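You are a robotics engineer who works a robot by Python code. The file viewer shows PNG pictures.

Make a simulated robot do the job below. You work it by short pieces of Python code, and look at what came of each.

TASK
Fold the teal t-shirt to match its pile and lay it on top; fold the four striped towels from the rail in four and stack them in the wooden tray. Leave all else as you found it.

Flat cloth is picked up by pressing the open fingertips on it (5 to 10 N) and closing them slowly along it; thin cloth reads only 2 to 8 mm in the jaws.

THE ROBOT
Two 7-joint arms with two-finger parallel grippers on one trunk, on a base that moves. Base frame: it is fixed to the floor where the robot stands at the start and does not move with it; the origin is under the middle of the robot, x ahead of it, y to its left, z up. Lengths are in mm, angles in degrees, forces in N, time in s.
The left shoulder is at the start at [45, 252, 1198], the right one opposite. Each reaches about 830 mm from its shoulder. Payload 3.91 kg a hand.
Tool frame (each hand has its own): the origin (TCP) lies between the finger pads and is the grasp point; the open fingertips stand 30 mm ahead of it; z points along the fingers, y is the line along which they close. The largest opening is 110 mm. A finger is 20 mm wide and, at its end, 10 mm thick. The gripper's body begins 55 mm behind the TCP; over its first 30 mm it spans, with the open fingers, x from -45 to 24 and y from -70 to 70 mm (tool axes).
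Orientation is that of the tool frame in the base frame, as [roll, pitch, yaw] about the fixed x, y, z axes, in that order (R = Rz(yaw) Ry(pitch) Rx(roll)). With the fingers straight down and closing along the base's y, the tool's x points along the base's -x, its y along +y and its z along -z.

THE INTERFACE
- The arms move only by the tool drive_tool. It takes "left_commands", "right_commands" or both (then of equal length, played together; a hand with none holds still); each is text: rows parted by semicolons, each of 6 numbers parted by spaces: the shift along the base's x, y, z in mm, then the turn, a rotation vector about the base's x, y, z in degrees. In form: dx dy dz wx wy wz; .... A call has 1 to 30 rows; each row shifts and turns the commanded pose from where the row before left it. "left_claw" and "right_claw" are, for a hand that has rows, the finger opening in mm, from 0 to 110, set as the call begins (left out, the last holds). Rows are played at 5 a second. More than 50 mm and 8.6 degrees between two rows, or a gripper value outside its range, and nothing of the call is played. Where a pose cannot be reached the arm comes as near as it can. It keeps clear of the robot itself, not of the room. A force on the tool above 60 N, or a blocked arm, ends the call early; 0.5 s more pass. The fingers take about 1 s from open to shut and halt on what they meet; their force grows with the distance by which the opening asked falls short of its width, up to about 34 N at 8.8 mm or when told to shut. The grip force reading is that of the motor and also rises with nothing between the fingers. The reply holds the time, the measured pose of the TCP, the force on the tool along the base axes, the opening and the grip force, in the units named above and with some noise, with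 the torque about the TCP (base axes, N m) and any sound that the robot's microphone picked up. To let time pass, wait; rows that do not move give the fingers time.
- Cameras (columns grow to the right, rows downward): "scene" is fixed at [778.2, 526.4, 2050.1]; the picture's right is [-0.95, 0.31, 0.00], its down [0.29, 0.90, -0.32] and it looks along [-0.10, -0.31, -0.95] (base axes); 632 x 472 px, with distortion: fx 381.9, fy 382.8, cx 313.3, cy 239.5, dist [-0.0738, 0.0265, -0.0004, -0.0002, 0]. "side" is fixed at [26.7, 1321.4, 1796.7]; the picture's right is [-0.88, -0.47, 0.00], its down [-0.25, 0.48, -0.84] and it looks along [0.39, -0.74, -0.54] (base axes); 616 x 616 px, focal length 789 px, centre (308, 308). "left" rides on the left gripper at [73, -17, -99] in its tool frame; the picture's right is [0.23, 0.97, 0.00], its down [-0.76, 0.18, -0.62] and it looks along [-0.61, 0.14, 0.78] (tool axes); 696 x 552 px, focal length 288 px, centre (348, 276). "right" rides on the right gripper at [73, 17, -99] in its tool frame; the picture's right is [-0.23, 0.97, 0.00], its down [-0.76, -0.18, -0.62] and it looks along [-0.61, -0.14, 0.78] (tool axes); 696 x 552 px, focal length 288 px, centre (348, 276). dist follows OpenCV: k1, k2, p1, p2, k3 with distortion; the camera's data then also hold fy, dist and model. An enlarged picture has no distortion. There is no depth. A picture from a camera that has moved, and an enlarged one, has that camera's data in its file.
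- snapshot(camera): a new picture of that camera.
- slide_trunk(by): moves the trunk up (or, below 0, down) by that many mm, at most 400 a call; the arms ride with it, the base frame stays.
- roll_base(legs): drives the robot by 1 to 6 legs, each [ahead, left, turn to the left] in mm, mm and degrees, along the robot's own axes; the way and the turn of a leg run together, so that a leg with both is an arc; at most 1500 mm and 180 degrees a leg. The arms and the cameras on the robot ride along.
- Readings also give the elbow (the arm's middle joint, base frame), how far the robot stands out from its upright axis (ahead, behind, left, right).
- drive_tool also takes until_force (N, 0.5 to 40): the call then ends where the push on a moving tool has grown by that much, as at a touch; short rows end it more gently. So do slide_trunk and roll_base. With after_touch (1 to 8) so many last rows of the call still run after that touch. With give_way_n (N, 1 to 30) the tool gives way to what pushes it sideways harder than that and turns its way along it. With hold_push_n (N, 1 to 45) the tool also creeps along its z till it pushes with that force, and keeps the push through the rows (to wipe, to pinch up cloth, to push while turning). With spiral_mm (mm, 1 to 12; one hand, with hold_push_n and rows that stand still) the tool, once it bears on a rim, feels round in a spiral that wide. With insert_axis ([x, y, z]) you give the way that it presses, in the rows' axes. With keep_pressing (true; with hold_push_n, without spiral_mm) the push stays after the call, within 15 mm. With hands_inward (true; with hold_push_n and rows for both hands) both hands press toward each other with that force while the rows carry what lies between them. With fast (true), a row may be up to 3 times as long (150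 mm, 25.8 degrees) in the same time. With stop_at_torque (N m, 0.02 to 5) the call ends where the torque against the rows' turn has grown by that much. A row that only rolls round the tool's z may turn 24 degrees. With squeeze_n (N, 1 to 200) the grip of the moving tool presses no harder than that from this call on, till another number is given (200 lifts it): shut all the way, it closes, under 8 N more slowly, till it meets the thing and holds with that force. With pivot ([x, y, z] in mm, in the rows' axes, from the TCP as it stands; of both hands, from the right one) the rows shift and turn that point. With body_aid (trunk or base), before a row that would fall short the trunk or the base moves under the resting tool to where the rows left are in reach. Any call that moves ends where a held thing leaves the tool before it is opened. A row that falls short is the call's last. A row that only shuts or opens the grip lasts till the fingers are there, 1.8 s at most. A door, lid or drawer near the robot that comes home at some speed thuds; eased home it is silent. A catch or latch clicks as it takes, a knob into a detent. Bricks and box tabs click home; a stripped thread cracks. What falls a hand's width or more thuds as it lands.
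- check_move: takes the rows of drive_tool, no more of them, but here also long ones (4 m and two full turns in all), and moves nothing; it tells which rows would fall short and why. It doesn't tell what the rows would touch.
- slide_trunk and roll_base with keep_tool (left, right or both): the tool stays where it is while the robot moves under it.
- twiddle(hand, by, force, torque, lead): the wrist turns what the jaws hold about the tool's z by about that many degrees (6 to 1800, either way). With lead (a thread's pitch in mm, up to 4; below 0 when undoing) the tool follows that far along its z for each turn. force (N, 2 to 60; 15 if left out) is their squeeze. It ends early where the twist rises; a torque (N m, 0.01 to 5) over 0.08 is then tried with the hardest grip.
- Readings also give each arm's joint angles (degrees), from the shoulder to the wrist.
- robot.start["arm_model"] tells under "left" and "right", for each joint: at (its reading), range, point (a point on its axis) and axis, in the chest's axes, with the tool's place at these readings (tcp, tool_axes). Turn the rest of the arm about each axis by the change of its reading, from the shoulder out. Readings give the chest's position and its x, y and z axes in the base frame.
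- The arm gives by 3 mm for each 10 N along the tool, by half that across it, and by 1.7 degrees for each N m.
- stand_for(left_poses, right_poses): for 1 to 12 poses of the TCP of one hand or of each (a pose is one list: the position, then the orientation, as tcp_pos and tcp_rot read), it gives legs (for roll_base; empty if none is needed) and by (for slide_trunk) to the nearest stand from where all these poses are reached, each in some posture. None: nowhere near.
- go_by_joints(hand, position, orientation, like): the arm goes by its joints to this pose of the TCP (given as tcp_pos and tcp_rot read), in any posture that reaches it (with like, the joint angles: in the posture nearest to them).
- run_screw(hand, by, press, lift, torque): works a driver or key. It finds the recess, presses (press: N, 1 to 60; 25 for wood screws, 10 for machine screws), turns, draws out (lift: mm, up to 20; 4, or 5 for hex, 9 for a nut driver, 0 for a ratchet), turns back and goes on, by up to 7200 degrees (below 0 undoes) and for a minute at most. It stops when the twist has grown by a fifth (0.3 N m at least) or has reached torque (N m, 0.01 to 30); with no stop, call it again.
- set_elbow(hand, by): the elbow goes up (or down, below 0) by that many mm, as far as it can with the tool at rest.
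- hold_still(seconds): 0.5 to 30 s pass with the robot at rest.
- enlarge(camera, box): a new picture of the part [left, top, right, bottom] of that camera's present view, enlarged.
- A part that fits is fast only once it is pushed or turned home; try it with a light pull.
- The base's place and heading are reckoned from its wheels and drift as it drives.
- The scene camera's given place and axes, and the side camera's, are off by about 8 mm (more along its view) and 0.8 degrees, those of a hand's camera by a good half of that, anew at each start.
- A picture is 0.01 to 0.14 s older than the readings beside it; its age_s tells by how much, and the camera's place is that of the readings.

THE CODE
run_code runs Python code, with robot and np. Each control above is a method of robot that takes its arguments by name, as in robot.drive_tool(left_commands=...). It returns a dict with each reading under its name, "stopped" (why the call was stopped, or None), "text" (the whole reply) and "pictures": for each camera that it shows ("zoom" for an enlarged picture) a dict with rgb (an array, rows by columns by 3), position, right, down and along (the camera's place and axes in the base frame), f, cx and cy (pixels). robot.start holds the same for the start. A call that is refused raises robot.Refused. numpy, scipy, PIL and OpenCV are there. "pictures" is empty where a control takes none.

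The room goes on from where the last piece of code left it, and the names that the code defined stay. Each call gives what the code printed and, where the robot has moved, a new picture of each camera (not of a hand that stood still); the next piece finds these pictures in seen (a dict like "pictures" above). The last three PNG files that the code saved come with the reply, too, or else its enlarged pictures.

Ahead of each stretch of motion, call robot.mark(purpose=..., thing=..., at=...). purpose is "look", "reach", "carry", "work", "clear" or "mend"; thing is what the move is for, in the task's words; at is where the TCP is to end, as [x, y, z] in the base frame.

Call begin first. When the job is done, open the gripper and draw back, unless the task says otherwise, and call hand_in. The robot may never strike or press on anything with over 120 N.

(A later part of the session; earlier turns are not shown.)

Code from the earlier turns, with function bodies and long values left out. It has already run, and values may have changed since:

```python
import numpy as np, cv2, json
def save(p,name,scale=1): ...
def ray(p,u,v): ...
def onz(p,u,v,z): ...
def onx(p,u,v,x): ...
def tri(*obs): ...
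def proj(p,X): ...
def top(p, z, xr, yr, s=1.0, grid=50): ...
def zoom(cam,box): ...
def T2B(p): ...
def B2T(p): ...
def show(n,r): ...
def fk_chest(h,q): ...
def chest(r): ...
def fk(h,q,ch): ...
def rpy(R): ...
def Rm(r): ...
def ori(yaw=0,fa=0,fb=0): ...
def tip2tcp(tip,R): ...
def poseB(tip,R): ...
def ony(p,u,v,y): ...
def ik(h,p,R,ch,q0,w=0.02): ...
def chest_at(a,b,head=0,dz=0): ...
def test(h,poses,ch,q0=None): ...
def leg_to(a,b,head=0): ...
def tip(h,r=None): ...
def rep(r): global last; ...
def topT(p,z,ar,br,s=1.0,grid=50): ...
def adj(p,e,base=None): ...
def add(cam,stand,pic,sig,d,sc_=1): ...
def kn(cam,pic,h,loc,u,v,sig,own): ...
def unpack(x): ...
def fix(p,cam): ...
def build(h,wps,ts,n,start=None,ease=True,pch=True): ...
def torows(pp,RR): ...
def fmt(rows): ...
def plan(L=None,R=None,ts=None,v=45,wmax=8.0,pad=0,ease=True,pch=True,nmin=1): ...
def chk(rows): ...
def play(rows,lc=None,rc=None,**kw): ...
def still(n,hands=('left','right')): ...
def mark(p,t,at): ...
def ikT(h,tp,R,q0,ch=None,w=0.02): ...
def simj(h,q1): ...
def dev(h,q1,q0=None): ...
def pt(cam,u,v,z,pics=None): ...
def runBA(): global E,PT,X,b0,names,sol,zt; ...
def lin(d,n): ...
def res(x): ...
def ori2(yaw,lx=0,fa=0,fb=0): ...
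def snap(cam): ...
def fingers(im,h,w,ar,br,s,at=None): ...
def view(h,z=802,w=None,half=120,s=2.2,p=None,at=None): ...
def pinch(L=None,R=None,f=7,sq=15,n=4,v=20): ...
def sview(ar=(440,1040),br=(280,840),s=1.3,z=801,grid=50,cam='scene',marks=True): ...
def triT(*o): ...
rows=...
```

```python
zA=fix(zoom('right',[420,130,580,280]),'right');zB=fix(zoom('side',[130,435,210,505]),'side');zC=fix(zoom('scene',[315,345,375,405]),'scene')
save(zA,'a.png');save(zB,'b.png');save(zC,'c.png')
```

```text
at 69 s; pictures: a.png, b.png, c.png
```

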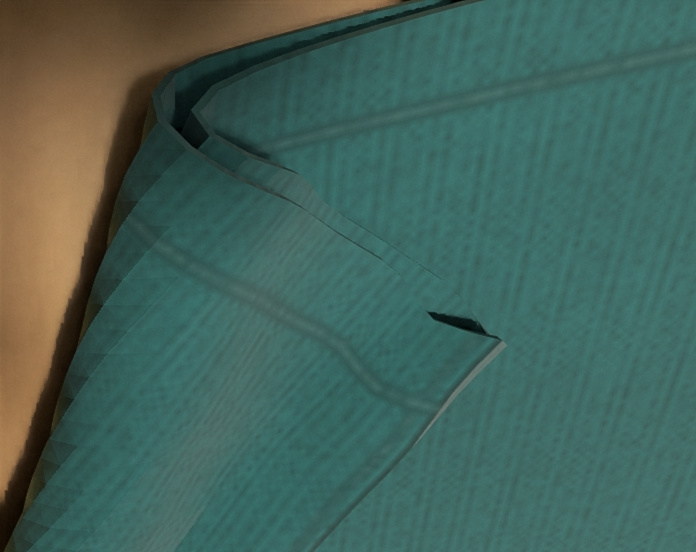

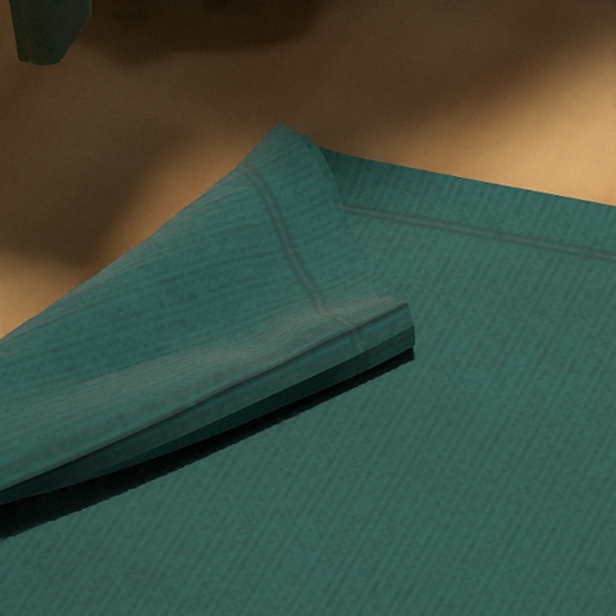

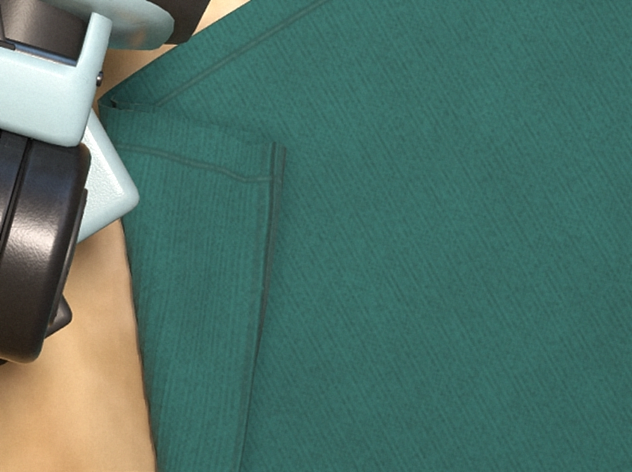

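```python
print(triT((zA,503,340),(zB,408,305),(zC,275,143)), B2T(onz(zA,503,340,813)).round(1),B2T(onz(zA,318,550,812)).round(1))
mark('mend','teal t-shirt',[798,391,834])
rows=plan(R=[([840,375,845],ori(70)),([800,390,830],ori(54)),([799,391,804],ori(54))],v=28)
if chk(rows):
    r=play(rows,None,28)
    save(zoom('right',[220,100,460,340]),'a.png')
```

```text
(array([788.1, 380.9, 809.6]), [3.3, 2.6, 2.4]) [793.9 378.2 813. ] [818.9 417.5 812. ]
7 rows: every row is in reach
t 71.1 stopped None base [344. 504.] 0.2 chest [ 367.  505. 1205.]
  left tip [991.8 664.1 820.2] z [ 0.31 -0.01 -0.95] y [ 0.9  -0.31  0.3 ] F [ 0.1 -0.5  0.5] w 3.1 gf 15.1 q [ 81.  20. -67.  65.  49. -75. -66.] el [ 673.  844. 1051.]
  right tip [798.9 390.9 803.7] z [ 0.  0. -1.] y [-0.81  0.59  0.  ] F [-0.2  0.1  0. ] w 27.9 gf 0.1 q [  66.   24.  -61.   97.   51. -100.    5.] el [622. 140. 990.]
  > right joints allow a turn about the tool's z of: [180.0, -190.0]
at 71 s; pictures: scene, right, side, a.png
```

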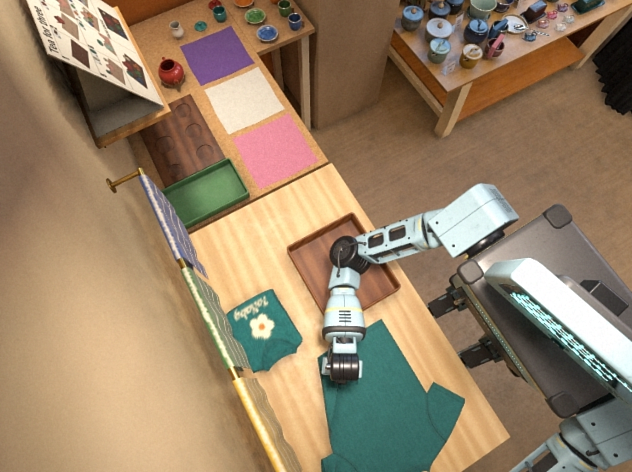

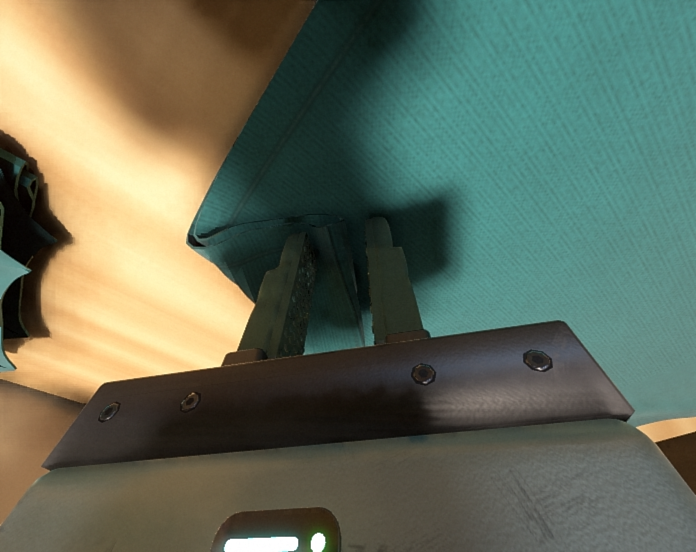

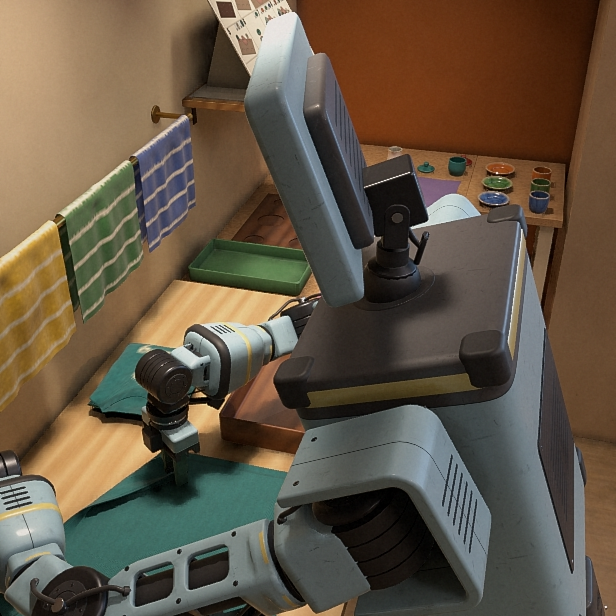

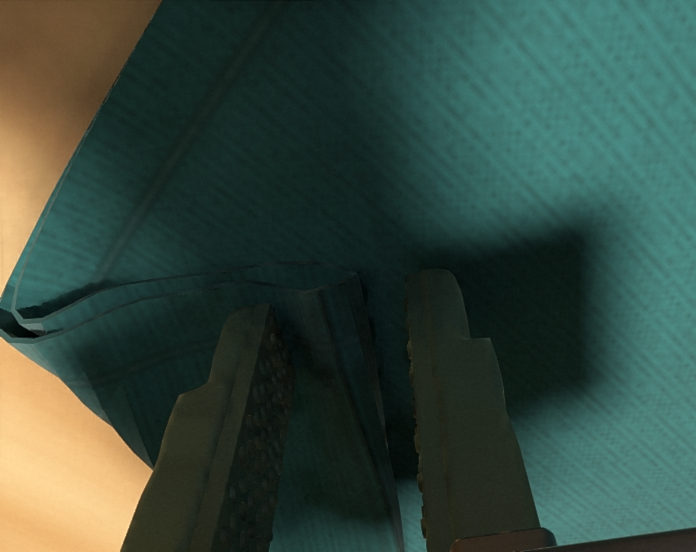

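```python
r=play(still(3,('right',)),None,0,squeeze_n=15)
if r['right_grip_width']>1:
    mark('work','teal t-shirt',[722,666,838])
    rows=plan(L=[([945,665,872],ori2(-100,0,18)),([868,666,908],ori2(-90,0,22)),([800,667,868],ori2(-80,0,30)),([740,668,816],ori2(-72,0,35))],
          R=[([803,383,815],ori(60,3)),([802,362,824],ori(74,8)),([794,348,820],ori(86,14)),([786,345,809],ori(90,15))],v=28)
    if chk(rows): r=play(rows)
save(sview(ar=(480,940),br=(290,820),s=1.8,z=803,grid=20),'a.png')
save(zoom('side',[0,420,250,616]),'c.png',1.2)
```

```text
t 73.3 stopped None base [344. 504.] 0.2 chest [ 367.  505. 1205.]
  left tip [991.8 664.1 820.1] z [ 0.31 -0.01 -0.95] y [ 0.9  -0.31  0.3 ] F [-0.1 -0.4  0.4] w 3.1 gf 14.8 q [ 81.  20. -67.  65.  49. -75. -66.] el [ 673.  844. 1051.]
  right tip [799.  390.9 804.3] z [-0.    0.01 -1.  ] y [-0.81  0.59  0.01] F [-0.1  0.   0. ] w 2.2 gf 14.4 q [  66.   24.  -61.   97.   52. -100.    5.] el [622. 140. 990.]
  > right joints allow a turn about the tool's z of: [180.0, -190.0]
14 rows: every row is in reach
t 76.6 stopped None base [344. 504.] 0.2 chest [ 367.  505. 1206.]
  left tip [739.  667.5 815.9] z [ 0.57  0.01 -0.82] y [0.78 0.31 0.55] F [ 0.4 -0.8  0.7] w 3.1 gf 14.8 q [ 52.  43. -72. 132.   9. -90.   5.] el [533. 964. 982.]
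  right tip [786.3 345.1 808.7] z [ 0.27 -0.   -0.96] y [-0.96  0.   -0.27] F [0.1 0.1 0. ] w 2.2 gf 15.0 q [ 65.  38. -70. 115.  41. -89. -22.] el [ 592.   68. 1011.]
  > left joints allow a turn about the tool's z of: [230.0, -190.0]
  > right joints allow a turn about the tool's z of: [250.0, -190.0]
at 77 s; pictures: scene, right, left, side, a.png, c.png
```

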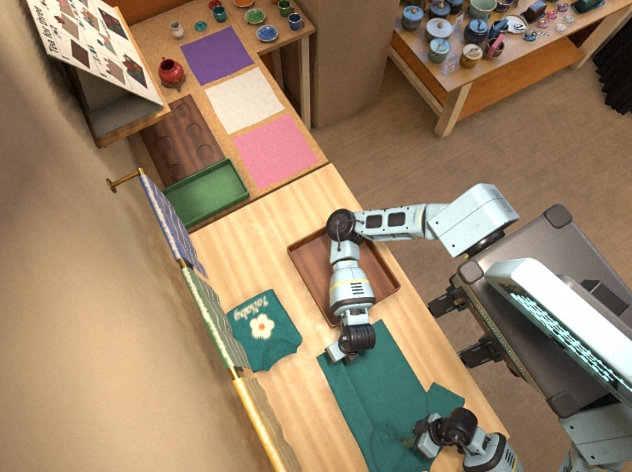

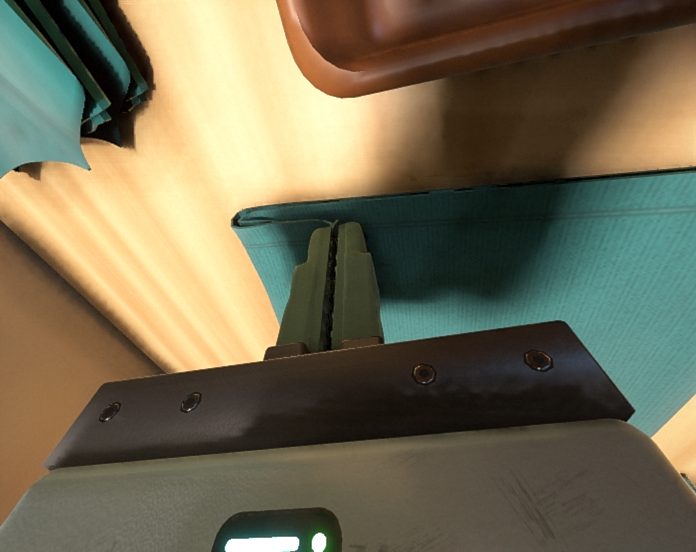

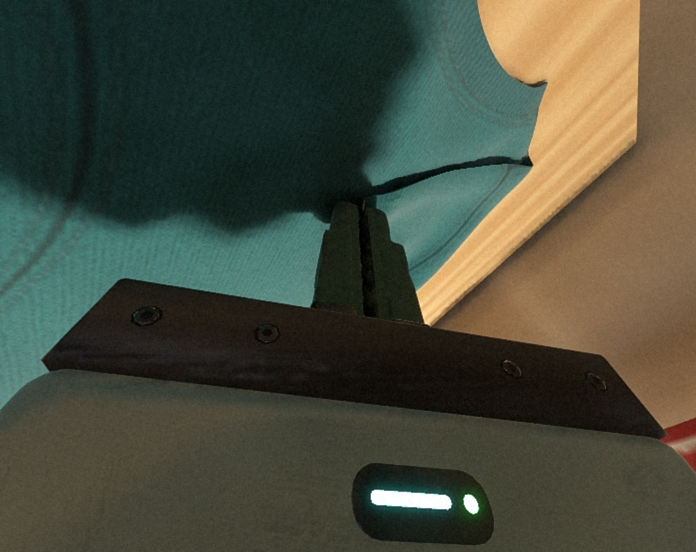

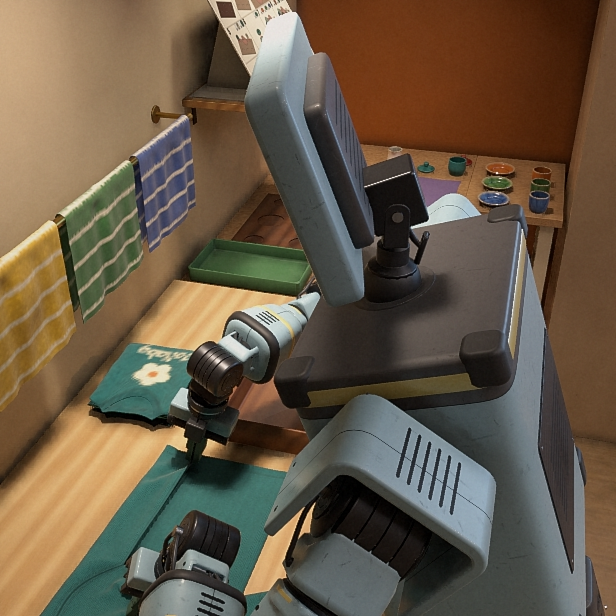

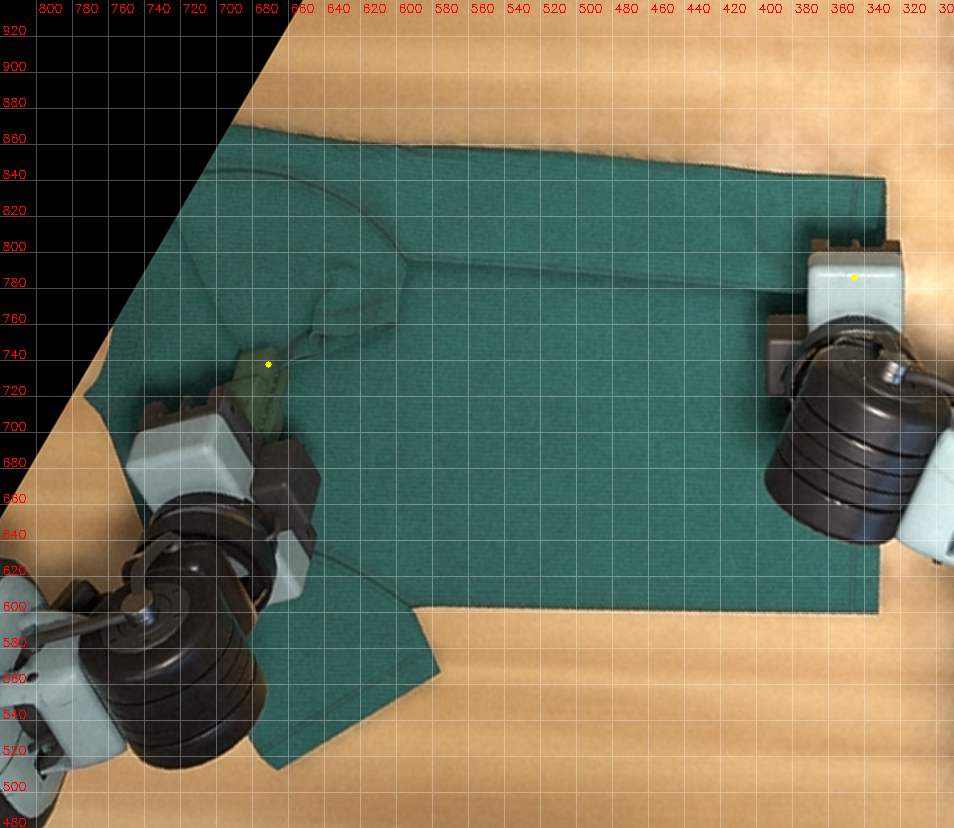

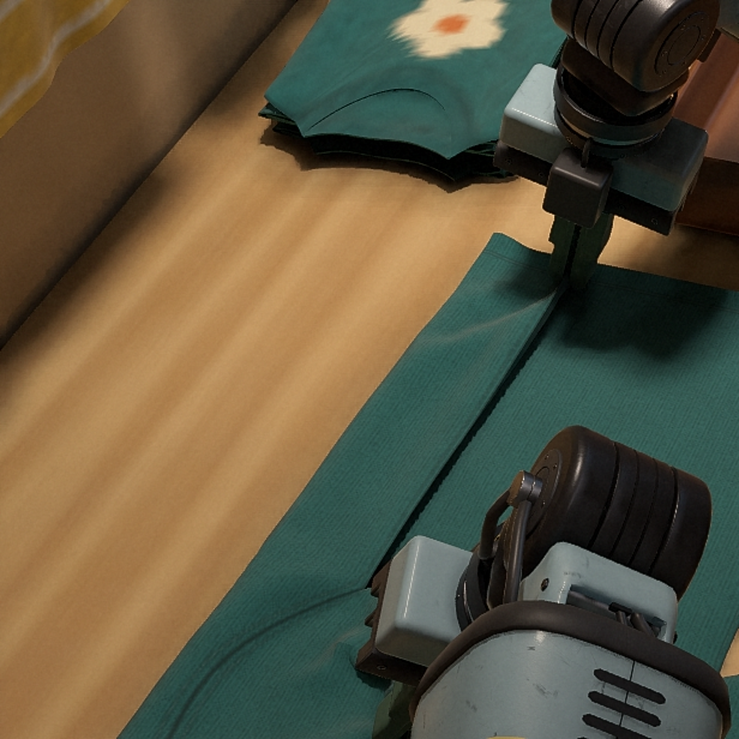

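```python
rows=plan(L=[([732,663,815],ori2(-72,0,35))],R=[([802,344,808],ori(90,12))],v=8)
r=play(rows)
mark('clear','teal t-shirt',[700,664,880])
rows=plan(L=[([727,663,823],ori2(-72,0,33)),([705,664,850],ori2(-80,0,20))],R=[([801,344,814],ori(90,10)),([790,345,850],ori(90,4))],v=12,ease=False)
r=play(rows,22,22)
mark('reach','teal t-shirt',[524,666,830])
r=rep(robot.roll_base(legs=[leg_to(272,505)]))
save(sview(ar=(480,940),br=(290,820),s=1.8,z=803,grid=20),'a.png')
```

```text
t 78.2 stopped None base [344. 504.] 0.2 chest [ 367.  505. 1206.]
  left tip [733.  662.8 815.1] z [ 0.57 -0.   -0.82] y [0.78 0.31 0.55] F [ 0.5 -0.5  0.3] w 3.1 gf 14.7 q [ 51.  43. -73. 132.   8. -90.   6.] el [531. 962. 979.]
  right tip [802.2 343.9 808.4] z [ 0.2   0.   -0.98] y [-0.98 -0.   -0.2 ] F [-0.2  0.   0.2] w 2.2 gf 14.5 q [ 67.  37. -68. 109.  46. -90. -26.] el [ 603.   77. 1015.]
  > left joints allow a turn about the tool's z of: [240.0, -190.0]
  > right joints allow a turn about the tool's z of: [250.0, -160.0]
t 79.7 stopped None base [344. 504.] 0.2 chest [ 367.  505. 1206.]
  left tip [704.6 664.3 850.2] z [ 0.34  0.   -0.94] y [0.92 0.18 0.34] F [ 0.3 -0.3  0.2] w 22.0 gf 0.0 q [  58.   42.  -67.  136.   33. -101.   -3.] el [559. 958. 997.]
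  right tip [789.3 345.3 850. ] z [ 0.07  0.   -1.  ] y [-1.   -0.   -0.07] F [-0.2  0.  -0.2] w 22.2 gf 0.1 q [ 71.  36. -65. 110.  57. -98. -26.] el [ 618.   82. 1030.]
  > left joints allow a turn about the tool's z of: [220.0, -240.0]
  > right joints allow a turn about the tool's z of: [210.0, -150.0]
t 81.0 stopped None base [274. 503.] 0.0 chest [ 297.  507. 1206.]
  left tip [635.4 664.3 850.2] z [ 0.34  0.   -0.94] y [0.92 0.18 0.34] F [-0.  -0.2  0.2] w 22.0 gf 0.0 q [  58.   42.  -67.  136.   33. -101.   -3.] el [492. 959. 997.]
  right tip [718.5 344.9 850.7] z [ 0.07 -0.   -1.  ] y [-1.    0.01 -0.07] F [-0.3  0.3 -0.4] w 22.2 gf 0.1 q [ 71.  36. -65. 110.  57. -98. -26.] el [ 547.   82. 1031.]
at 81 s; pictures: scene, right, left, side, a.png
```

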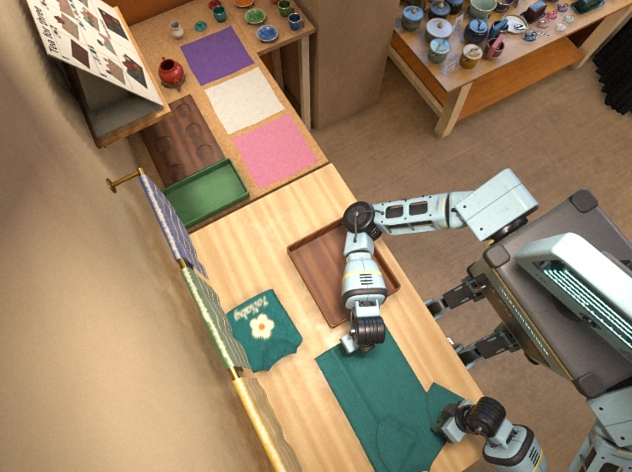

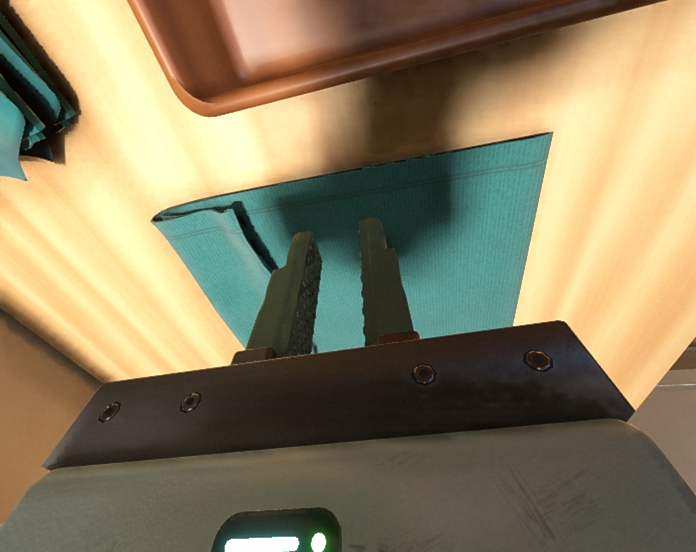

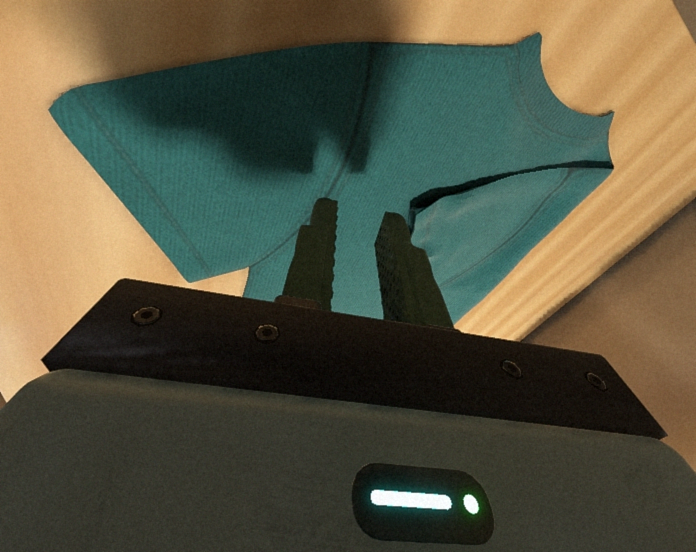

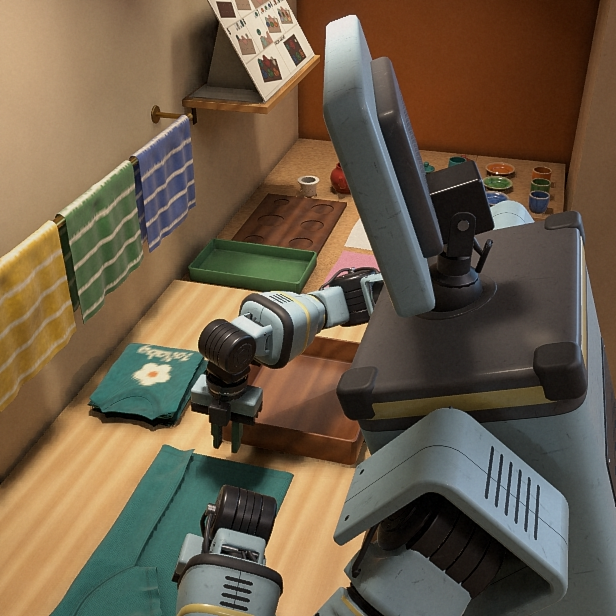

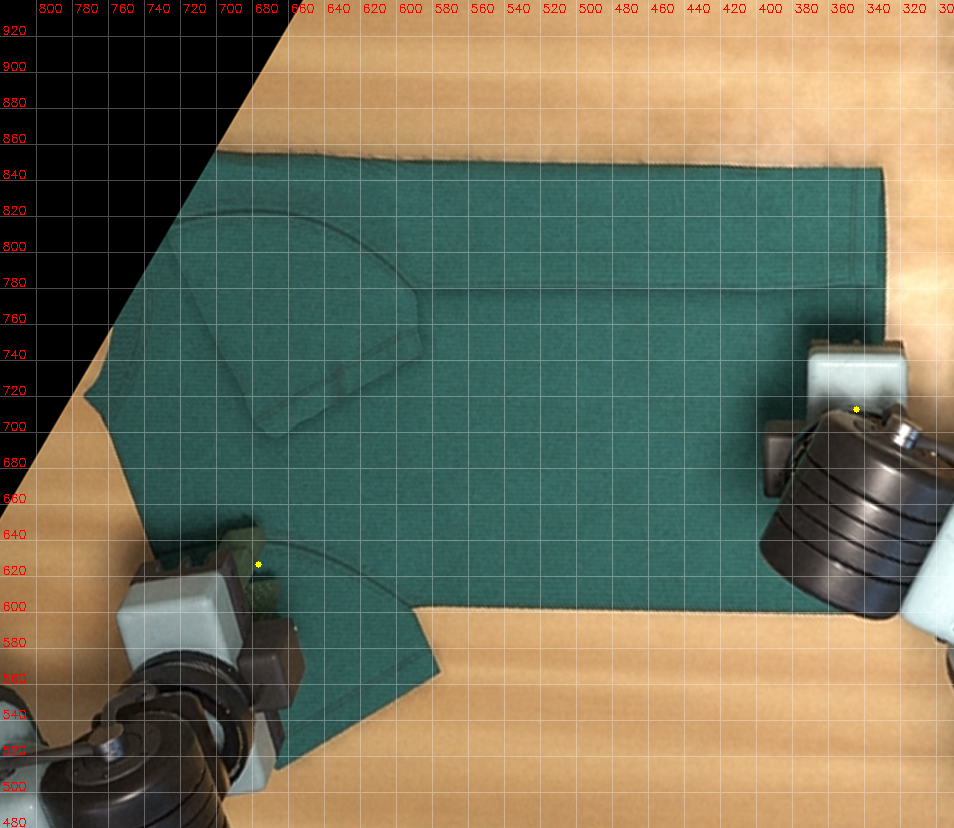

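```python
print(pt('left',49,108,802),pt('left',190,283,802),pt('right',552,132,801),pt('right',151,220,805))
rows=plan(L=[([570,666,846],ori(-86,8)),([526,666,820],ori(-90))],R=[([655,346,845],ori(90,2)),([614,346,818],ori(90))],v=35)
if chk(rows):
    r=play(rows,24,24)
    save(np.hstack([view('left',half=80,s=3.3),view('right',half=80,s=3.3)]),'a.png')
```

```text
[509.9 664.  802. ] [564.  569.1 802. ] [604.4 329.4 801. ] [855.1 330.5 805. ]
4 rows: every row is in reach
t 82.4 stopped None base [274. 503.] 0.0 chest [ 297.  506. 1206.]
  left tip [526.2 665.7 820. ] z [ 0.  0. -1.] y [ 1. -0.  0.] F [0.5 0.2 0.2] w 25.1 gf 0.0 q [  53.   43.  -69.  140.   47. -104.   -7.] el [470. 963. 984.]
  right tip [614.  345.7 817.5] z [-0. -0. -1.] y [-1. -0.  0.] F [-0.2  0.4 -0.1] w 22.2 gf 0.0 q [ 62.  40. -68. 124.  54. -99. -16.] el [ 504.   58. 1006.]
  > left joints allow a turn about the tool's z of: [200.0, -190.0]
  > right joints allow a turn about the tool's z of: [200.0, -170.0]
at 82 s; pictures: scene, right, left, side, a.png
```

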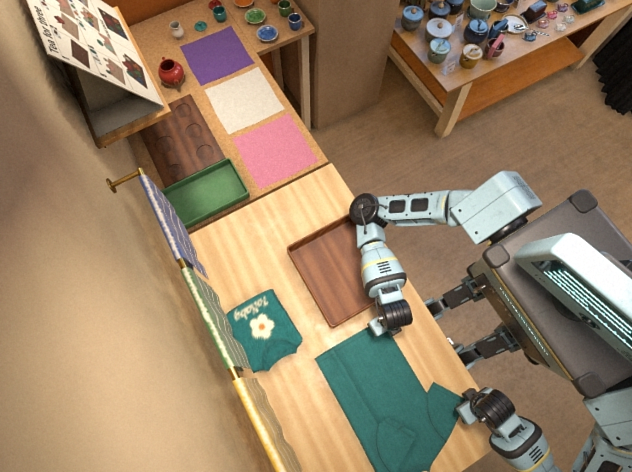

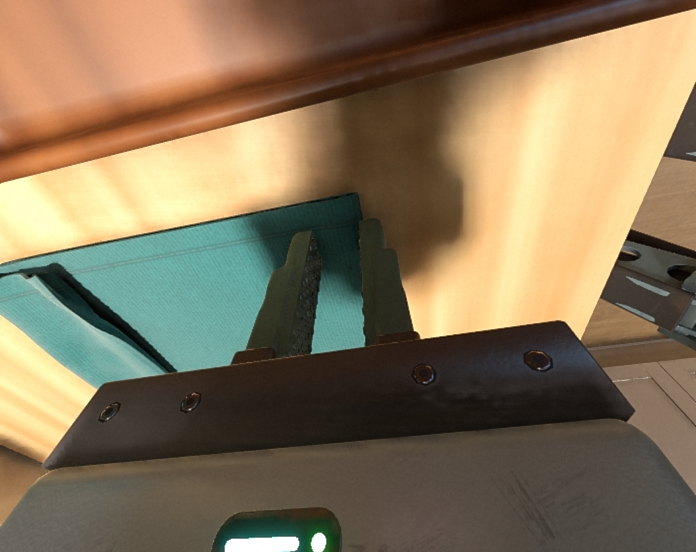

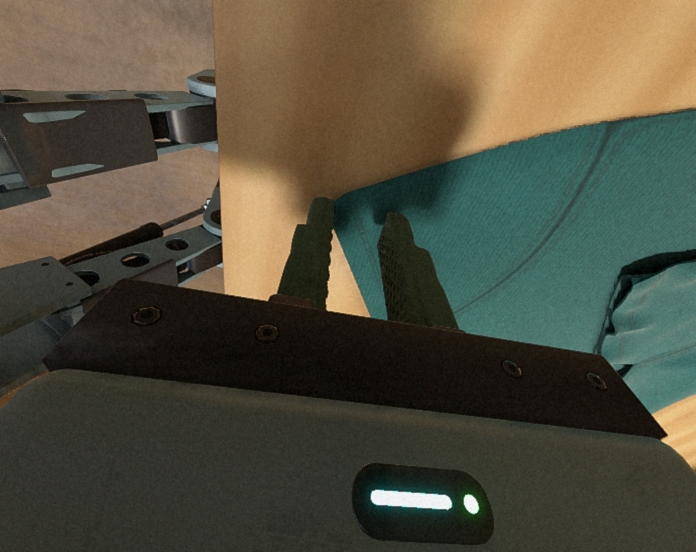

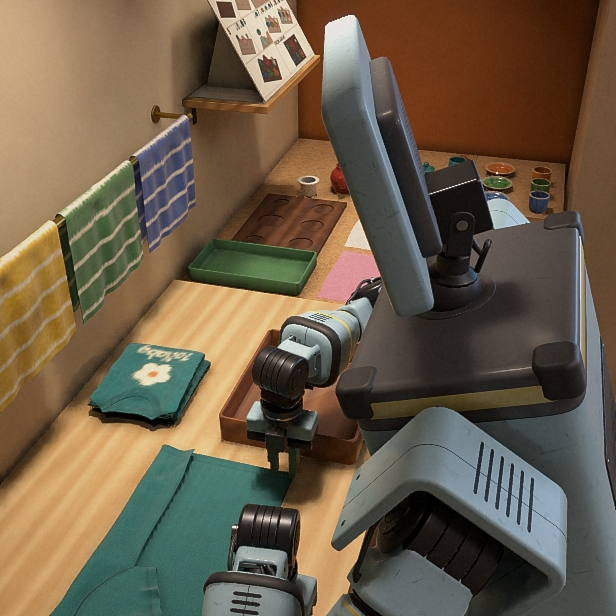

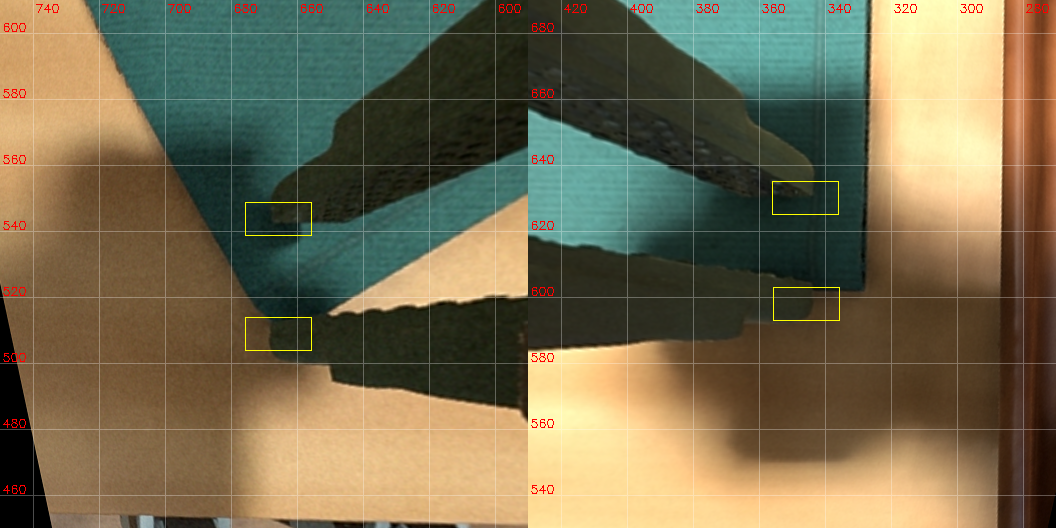

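```python
r=pinch(L=[([522,661,804],ori(-90))],R=[([613,342,803],ori(90))])
save(np.hstack([zoom('left',[280,140,440,280])['rgb'],zoom('right',[260,150,420,290])['rgb']]),'a.png')
save(sview(ar=(480,940),br=(290,820),s=1.8,z=803,grid=20),'b.png')
```

```text
t 83.3 stopped None base [274. 503.] 0.0 chest [ 297.  506. 1206.]
  left tip [522.1 661.2 803.8] z [-0.   -0.01 -1.  ] y [ 1. -0. -0.] F [0.2 0.3 0.7] w 24.0 gf 0.1 q [  51.   42.  -71.  138.   44. -102.   -7.] el [463. 961. 978.]
  right tip [613.2 342.4 803.1] z [-0. -0. -1.] y [-1. -0.  0.] F [-0.2  0.1  0. ] w 22.2 gf 0.0 q [ 61.  41. -69. 123.  53. -97. -17.] el [ 499.   56. 1003.]
  > left joints allow a turn about the tool's z of: [210.0, -190.0]
  > right joints allow a turn about the tool's z of: [200.0, -170.0]
t 84.8 stopped None base [274. 503.] 0.0 chest [ 297.  506. 1206.]
  left tip [522.1 661.2 802.8] z [ 0.   -0.01 -1.  ] y [1. 0. 0.] F [0.  1.2 6.3] w 24.0 gf 0.0 q [  51.   42.  -71.  138.   44. -102.   -7.] el [463. 961. 978.]
  right tip [614.3 342.7 799.6] z [ 0.01  0.   -1.  ] y [-1.    0.   -0.01] F [ 0.1 -0.9  8. ] w 22.0 gf 0.0 q [ 60.  41. -69. 123.  52. -96. -18.] el [ 498.   56. 1001.]
  > left joints allow a turn about the tool's z of: [210.0, -190.0]
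  > right joints allow a turn about the tool's z of: [210.0, -170.0]
t 86.8 stopped None base [274. 503.] 0.0 chest [ 297.  506. 1206.]
  left tip [522.6 661.1 802.9] z [ 0.   -0.01 -1.  ] y [1. 0. 0.] F [ 1.9 -0.2  8.1] w 2.0 gf 14.8 q [  51.   43.  -71.  138.   44. -102.   -7.] el [463. 962. 978.]
  right tip [613.9 342.7 799.8] z [ 0.01  0.   -1.  ] y [-1.    0.   -0.01] F [-0.   0.8  7.3] w 2.4 gf 15.8 q [ 60.  41. -69. 123.  52. -97. -18.] el [ 498.   57. 1001.]
  > left joints allow a turn about the tool's z of: [210.0, -190.0]
  > right joints allow a turn about the tool's z of: [210.0, -170.0]
at 87 s; pictures: scene, right, left, side, a.png, b.png
```

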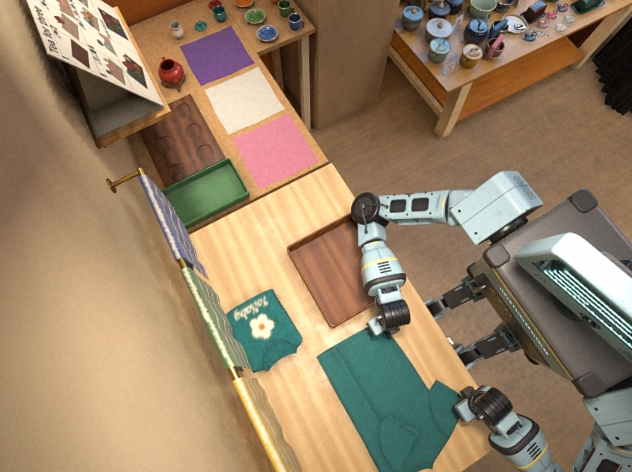

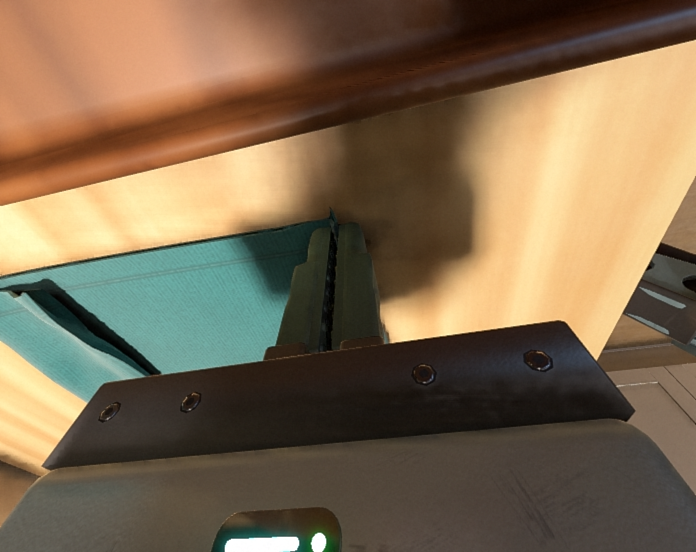

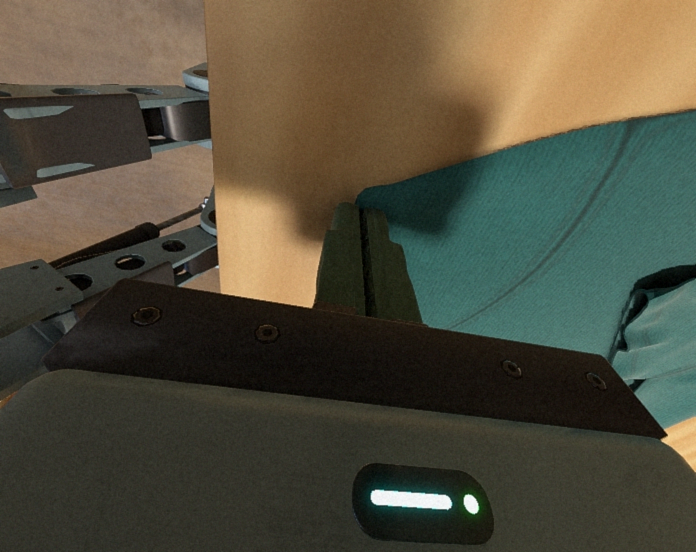

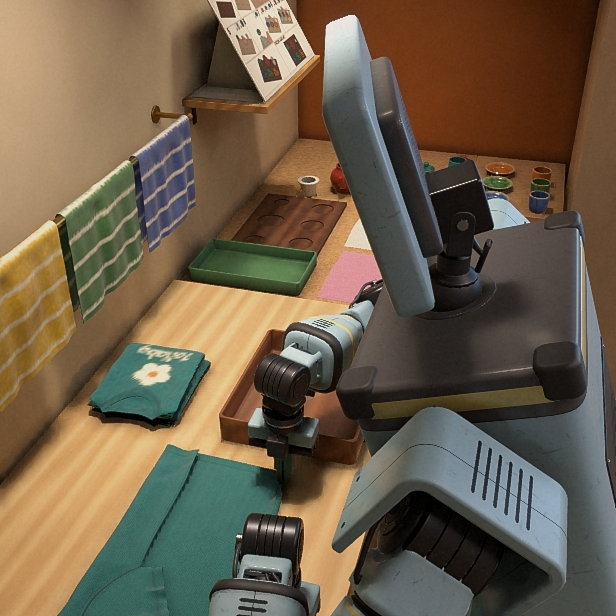

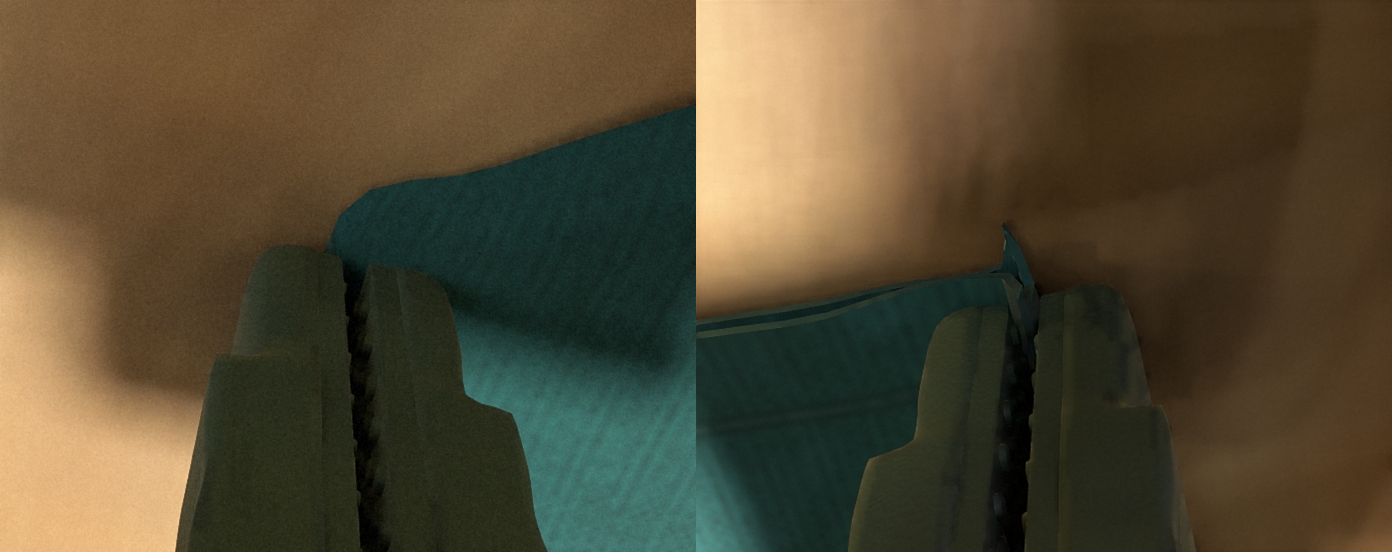

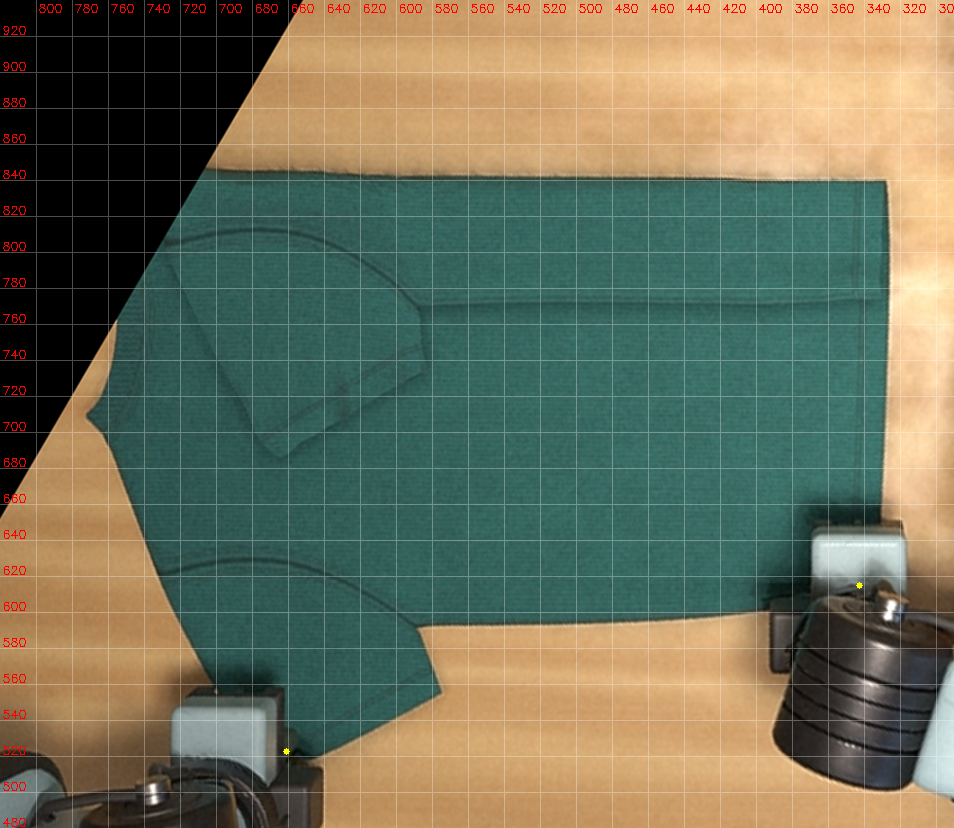

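```python
mark('work','teal t-shirt',[785,662,845])
rows=plan(L=[([570,661,858],ori(-90,-4)),([655,662,908],ori(-92,-14)),([720,662,872],ori(-96,-22)),([774,662,822],ori(-100,-28))],
          R=[([630,342,820],ori(90,-6)),([663,342,840],ori(90,-18)),([688,342,828],ori(90,-28)),([707,342,812],ori(90,-35))],v=28)
if chk(rows): r=play(rows)
save(sview(ar=(560,940),br=(290,820),s=1.8,z=803,grid=20),'a.png')
save(zoom('side',[30,420,280,616]),'c.png',1.2)
```

```text
14 rows: every row is in reach
t 90.0 stopped None base [274. 503.] 0.0 chest [ 297.  506. 1206.]
  left tip [773.4 662.6 819.3] z [-0.47  0.01 -0.88] y [ 0.87 -0.18 -0.46] F [ 1.   1.1 -0.2] w 1.8 gf 13.9 q [  88.   16.  -81.   54.   88. -102.  -62.] el [ 622.  823. 1080.]
  right tip [706.5 342.  809.6] z [-0.58  0.   -0.82] y [-0.82  0.    0.58] F [-0.2 -0.5 -0.2] w 2.4 gf 16.4 q [  82.   23.  -80.   68.   91. -105.  -44.] el [ 599.  152. 1056.]
  > left joints allow a turn about the tool's z of: [110.0, -230.0]
  > right joints allow a turn about the tool's z of: [210.0, -120.0]
at 91 s; pictures: scene, right, left, side, a.png, c.png
```

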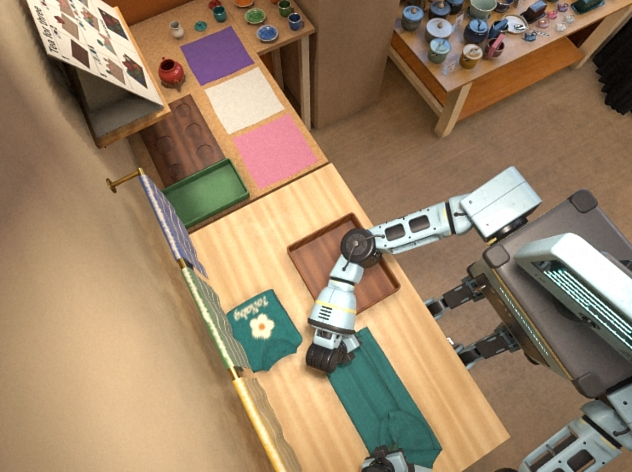

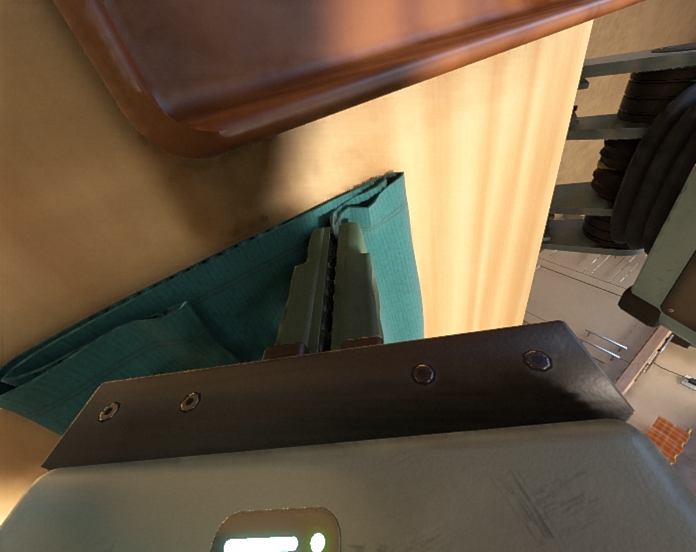

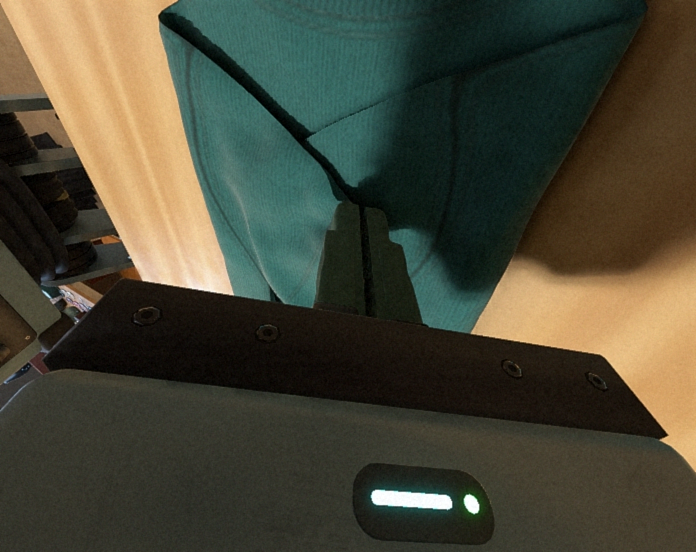

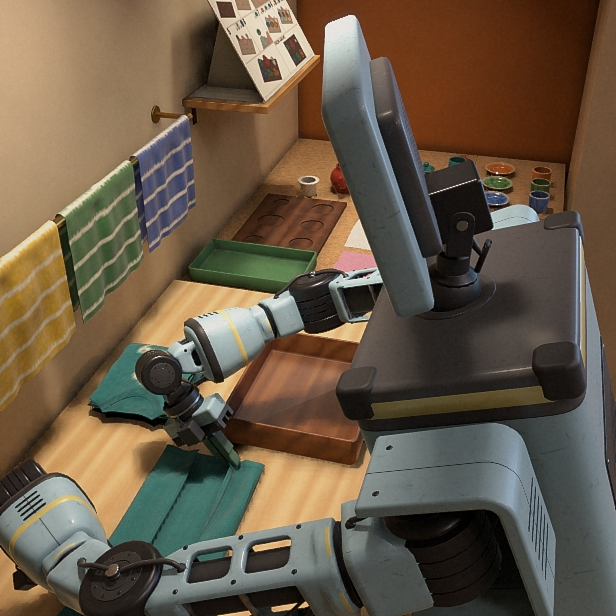

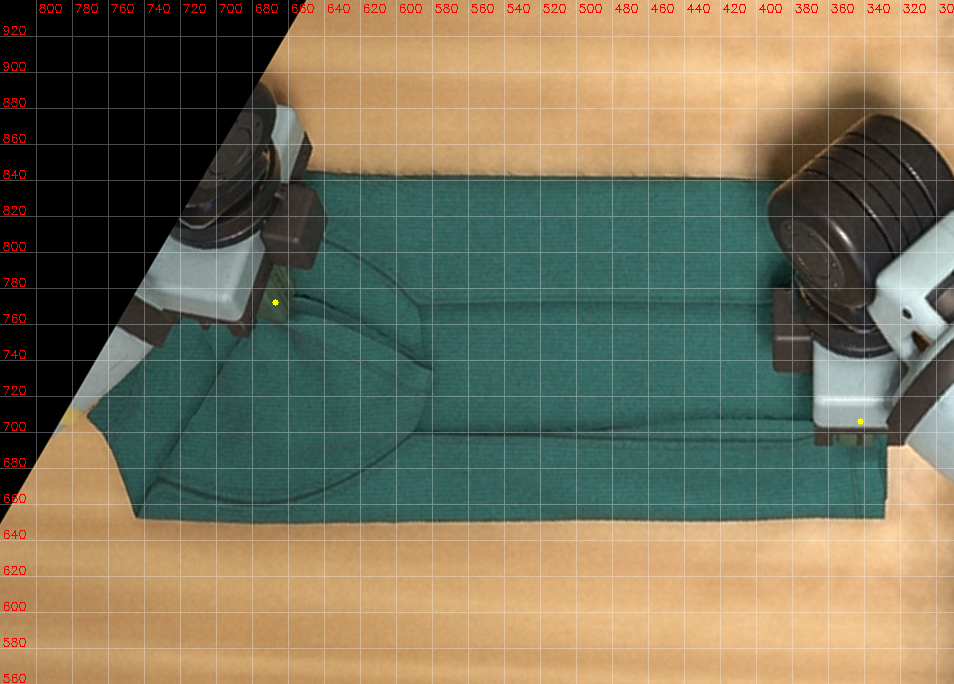

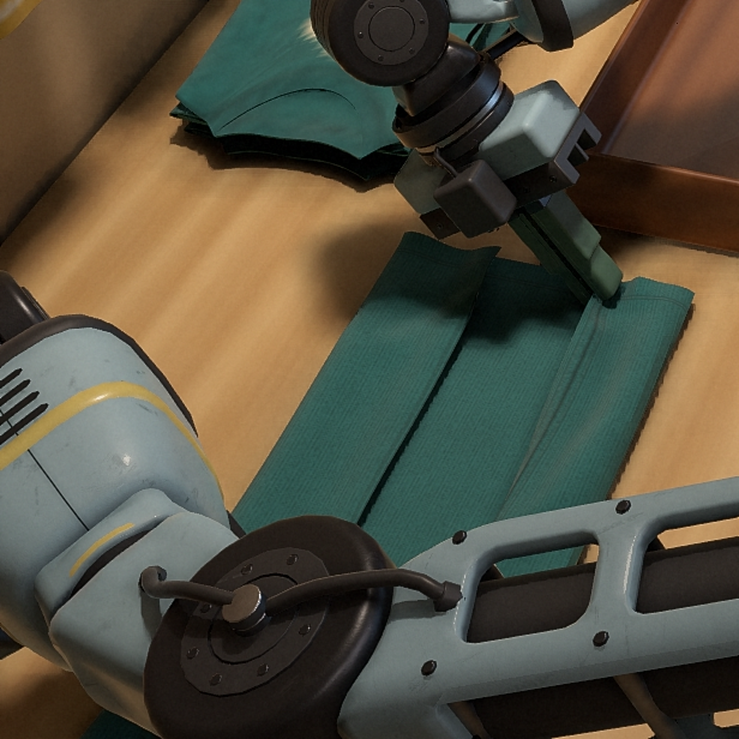

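```python
rows=plan(L=[([790,662,824],ori(-100,-25)),([806,662,819],ori(-100,-22))],R=[([720,342,813],ori(90,-36)),([733,342,811],ori(90,-36))],v=12)
if chk(rows): r=play(rows)
save(sview(ar=(560,940),br=(290,820),s=1.8,z=803,grid=20),'a.png')
save(zoom('right',[240,140,440,300]),'c.png',1.2)
```

```text
4 rows: every row is in reach
t 92.3 stopped None base [274. 503.] 0.0 chest [ 297.  506. 1206.]
  left tip [806.3 661.7 818.6] z [-0.37 -0.   -0.93] y [ 0.91 -0.17 -0.37] F [ 0.5  0.9 -0.1] w 1.8 gf 14.1 q [ 89.  14. -81.  50.  85. -98. -65.] el [ 627.  812. 1086.]
  right tip [732.1 341.5 811.2] z [-0.59  0.   -0.81] y [-0.81  0.    0.59] F [-0.2 -0.5 -0.6] w 2.4 gf 16.0 q [  84.   18.  -80.   56.   91. -107.  -51.] el [ 610.  178. 1062.]
  > left joints allow a turn about the tool's z of: [100.0, -240.0]
  > right joints allow a turn about the tool's z of: [220.0, -120.0]
at 93 s; pictures: scene, right, left, side, a.png, c.png
```

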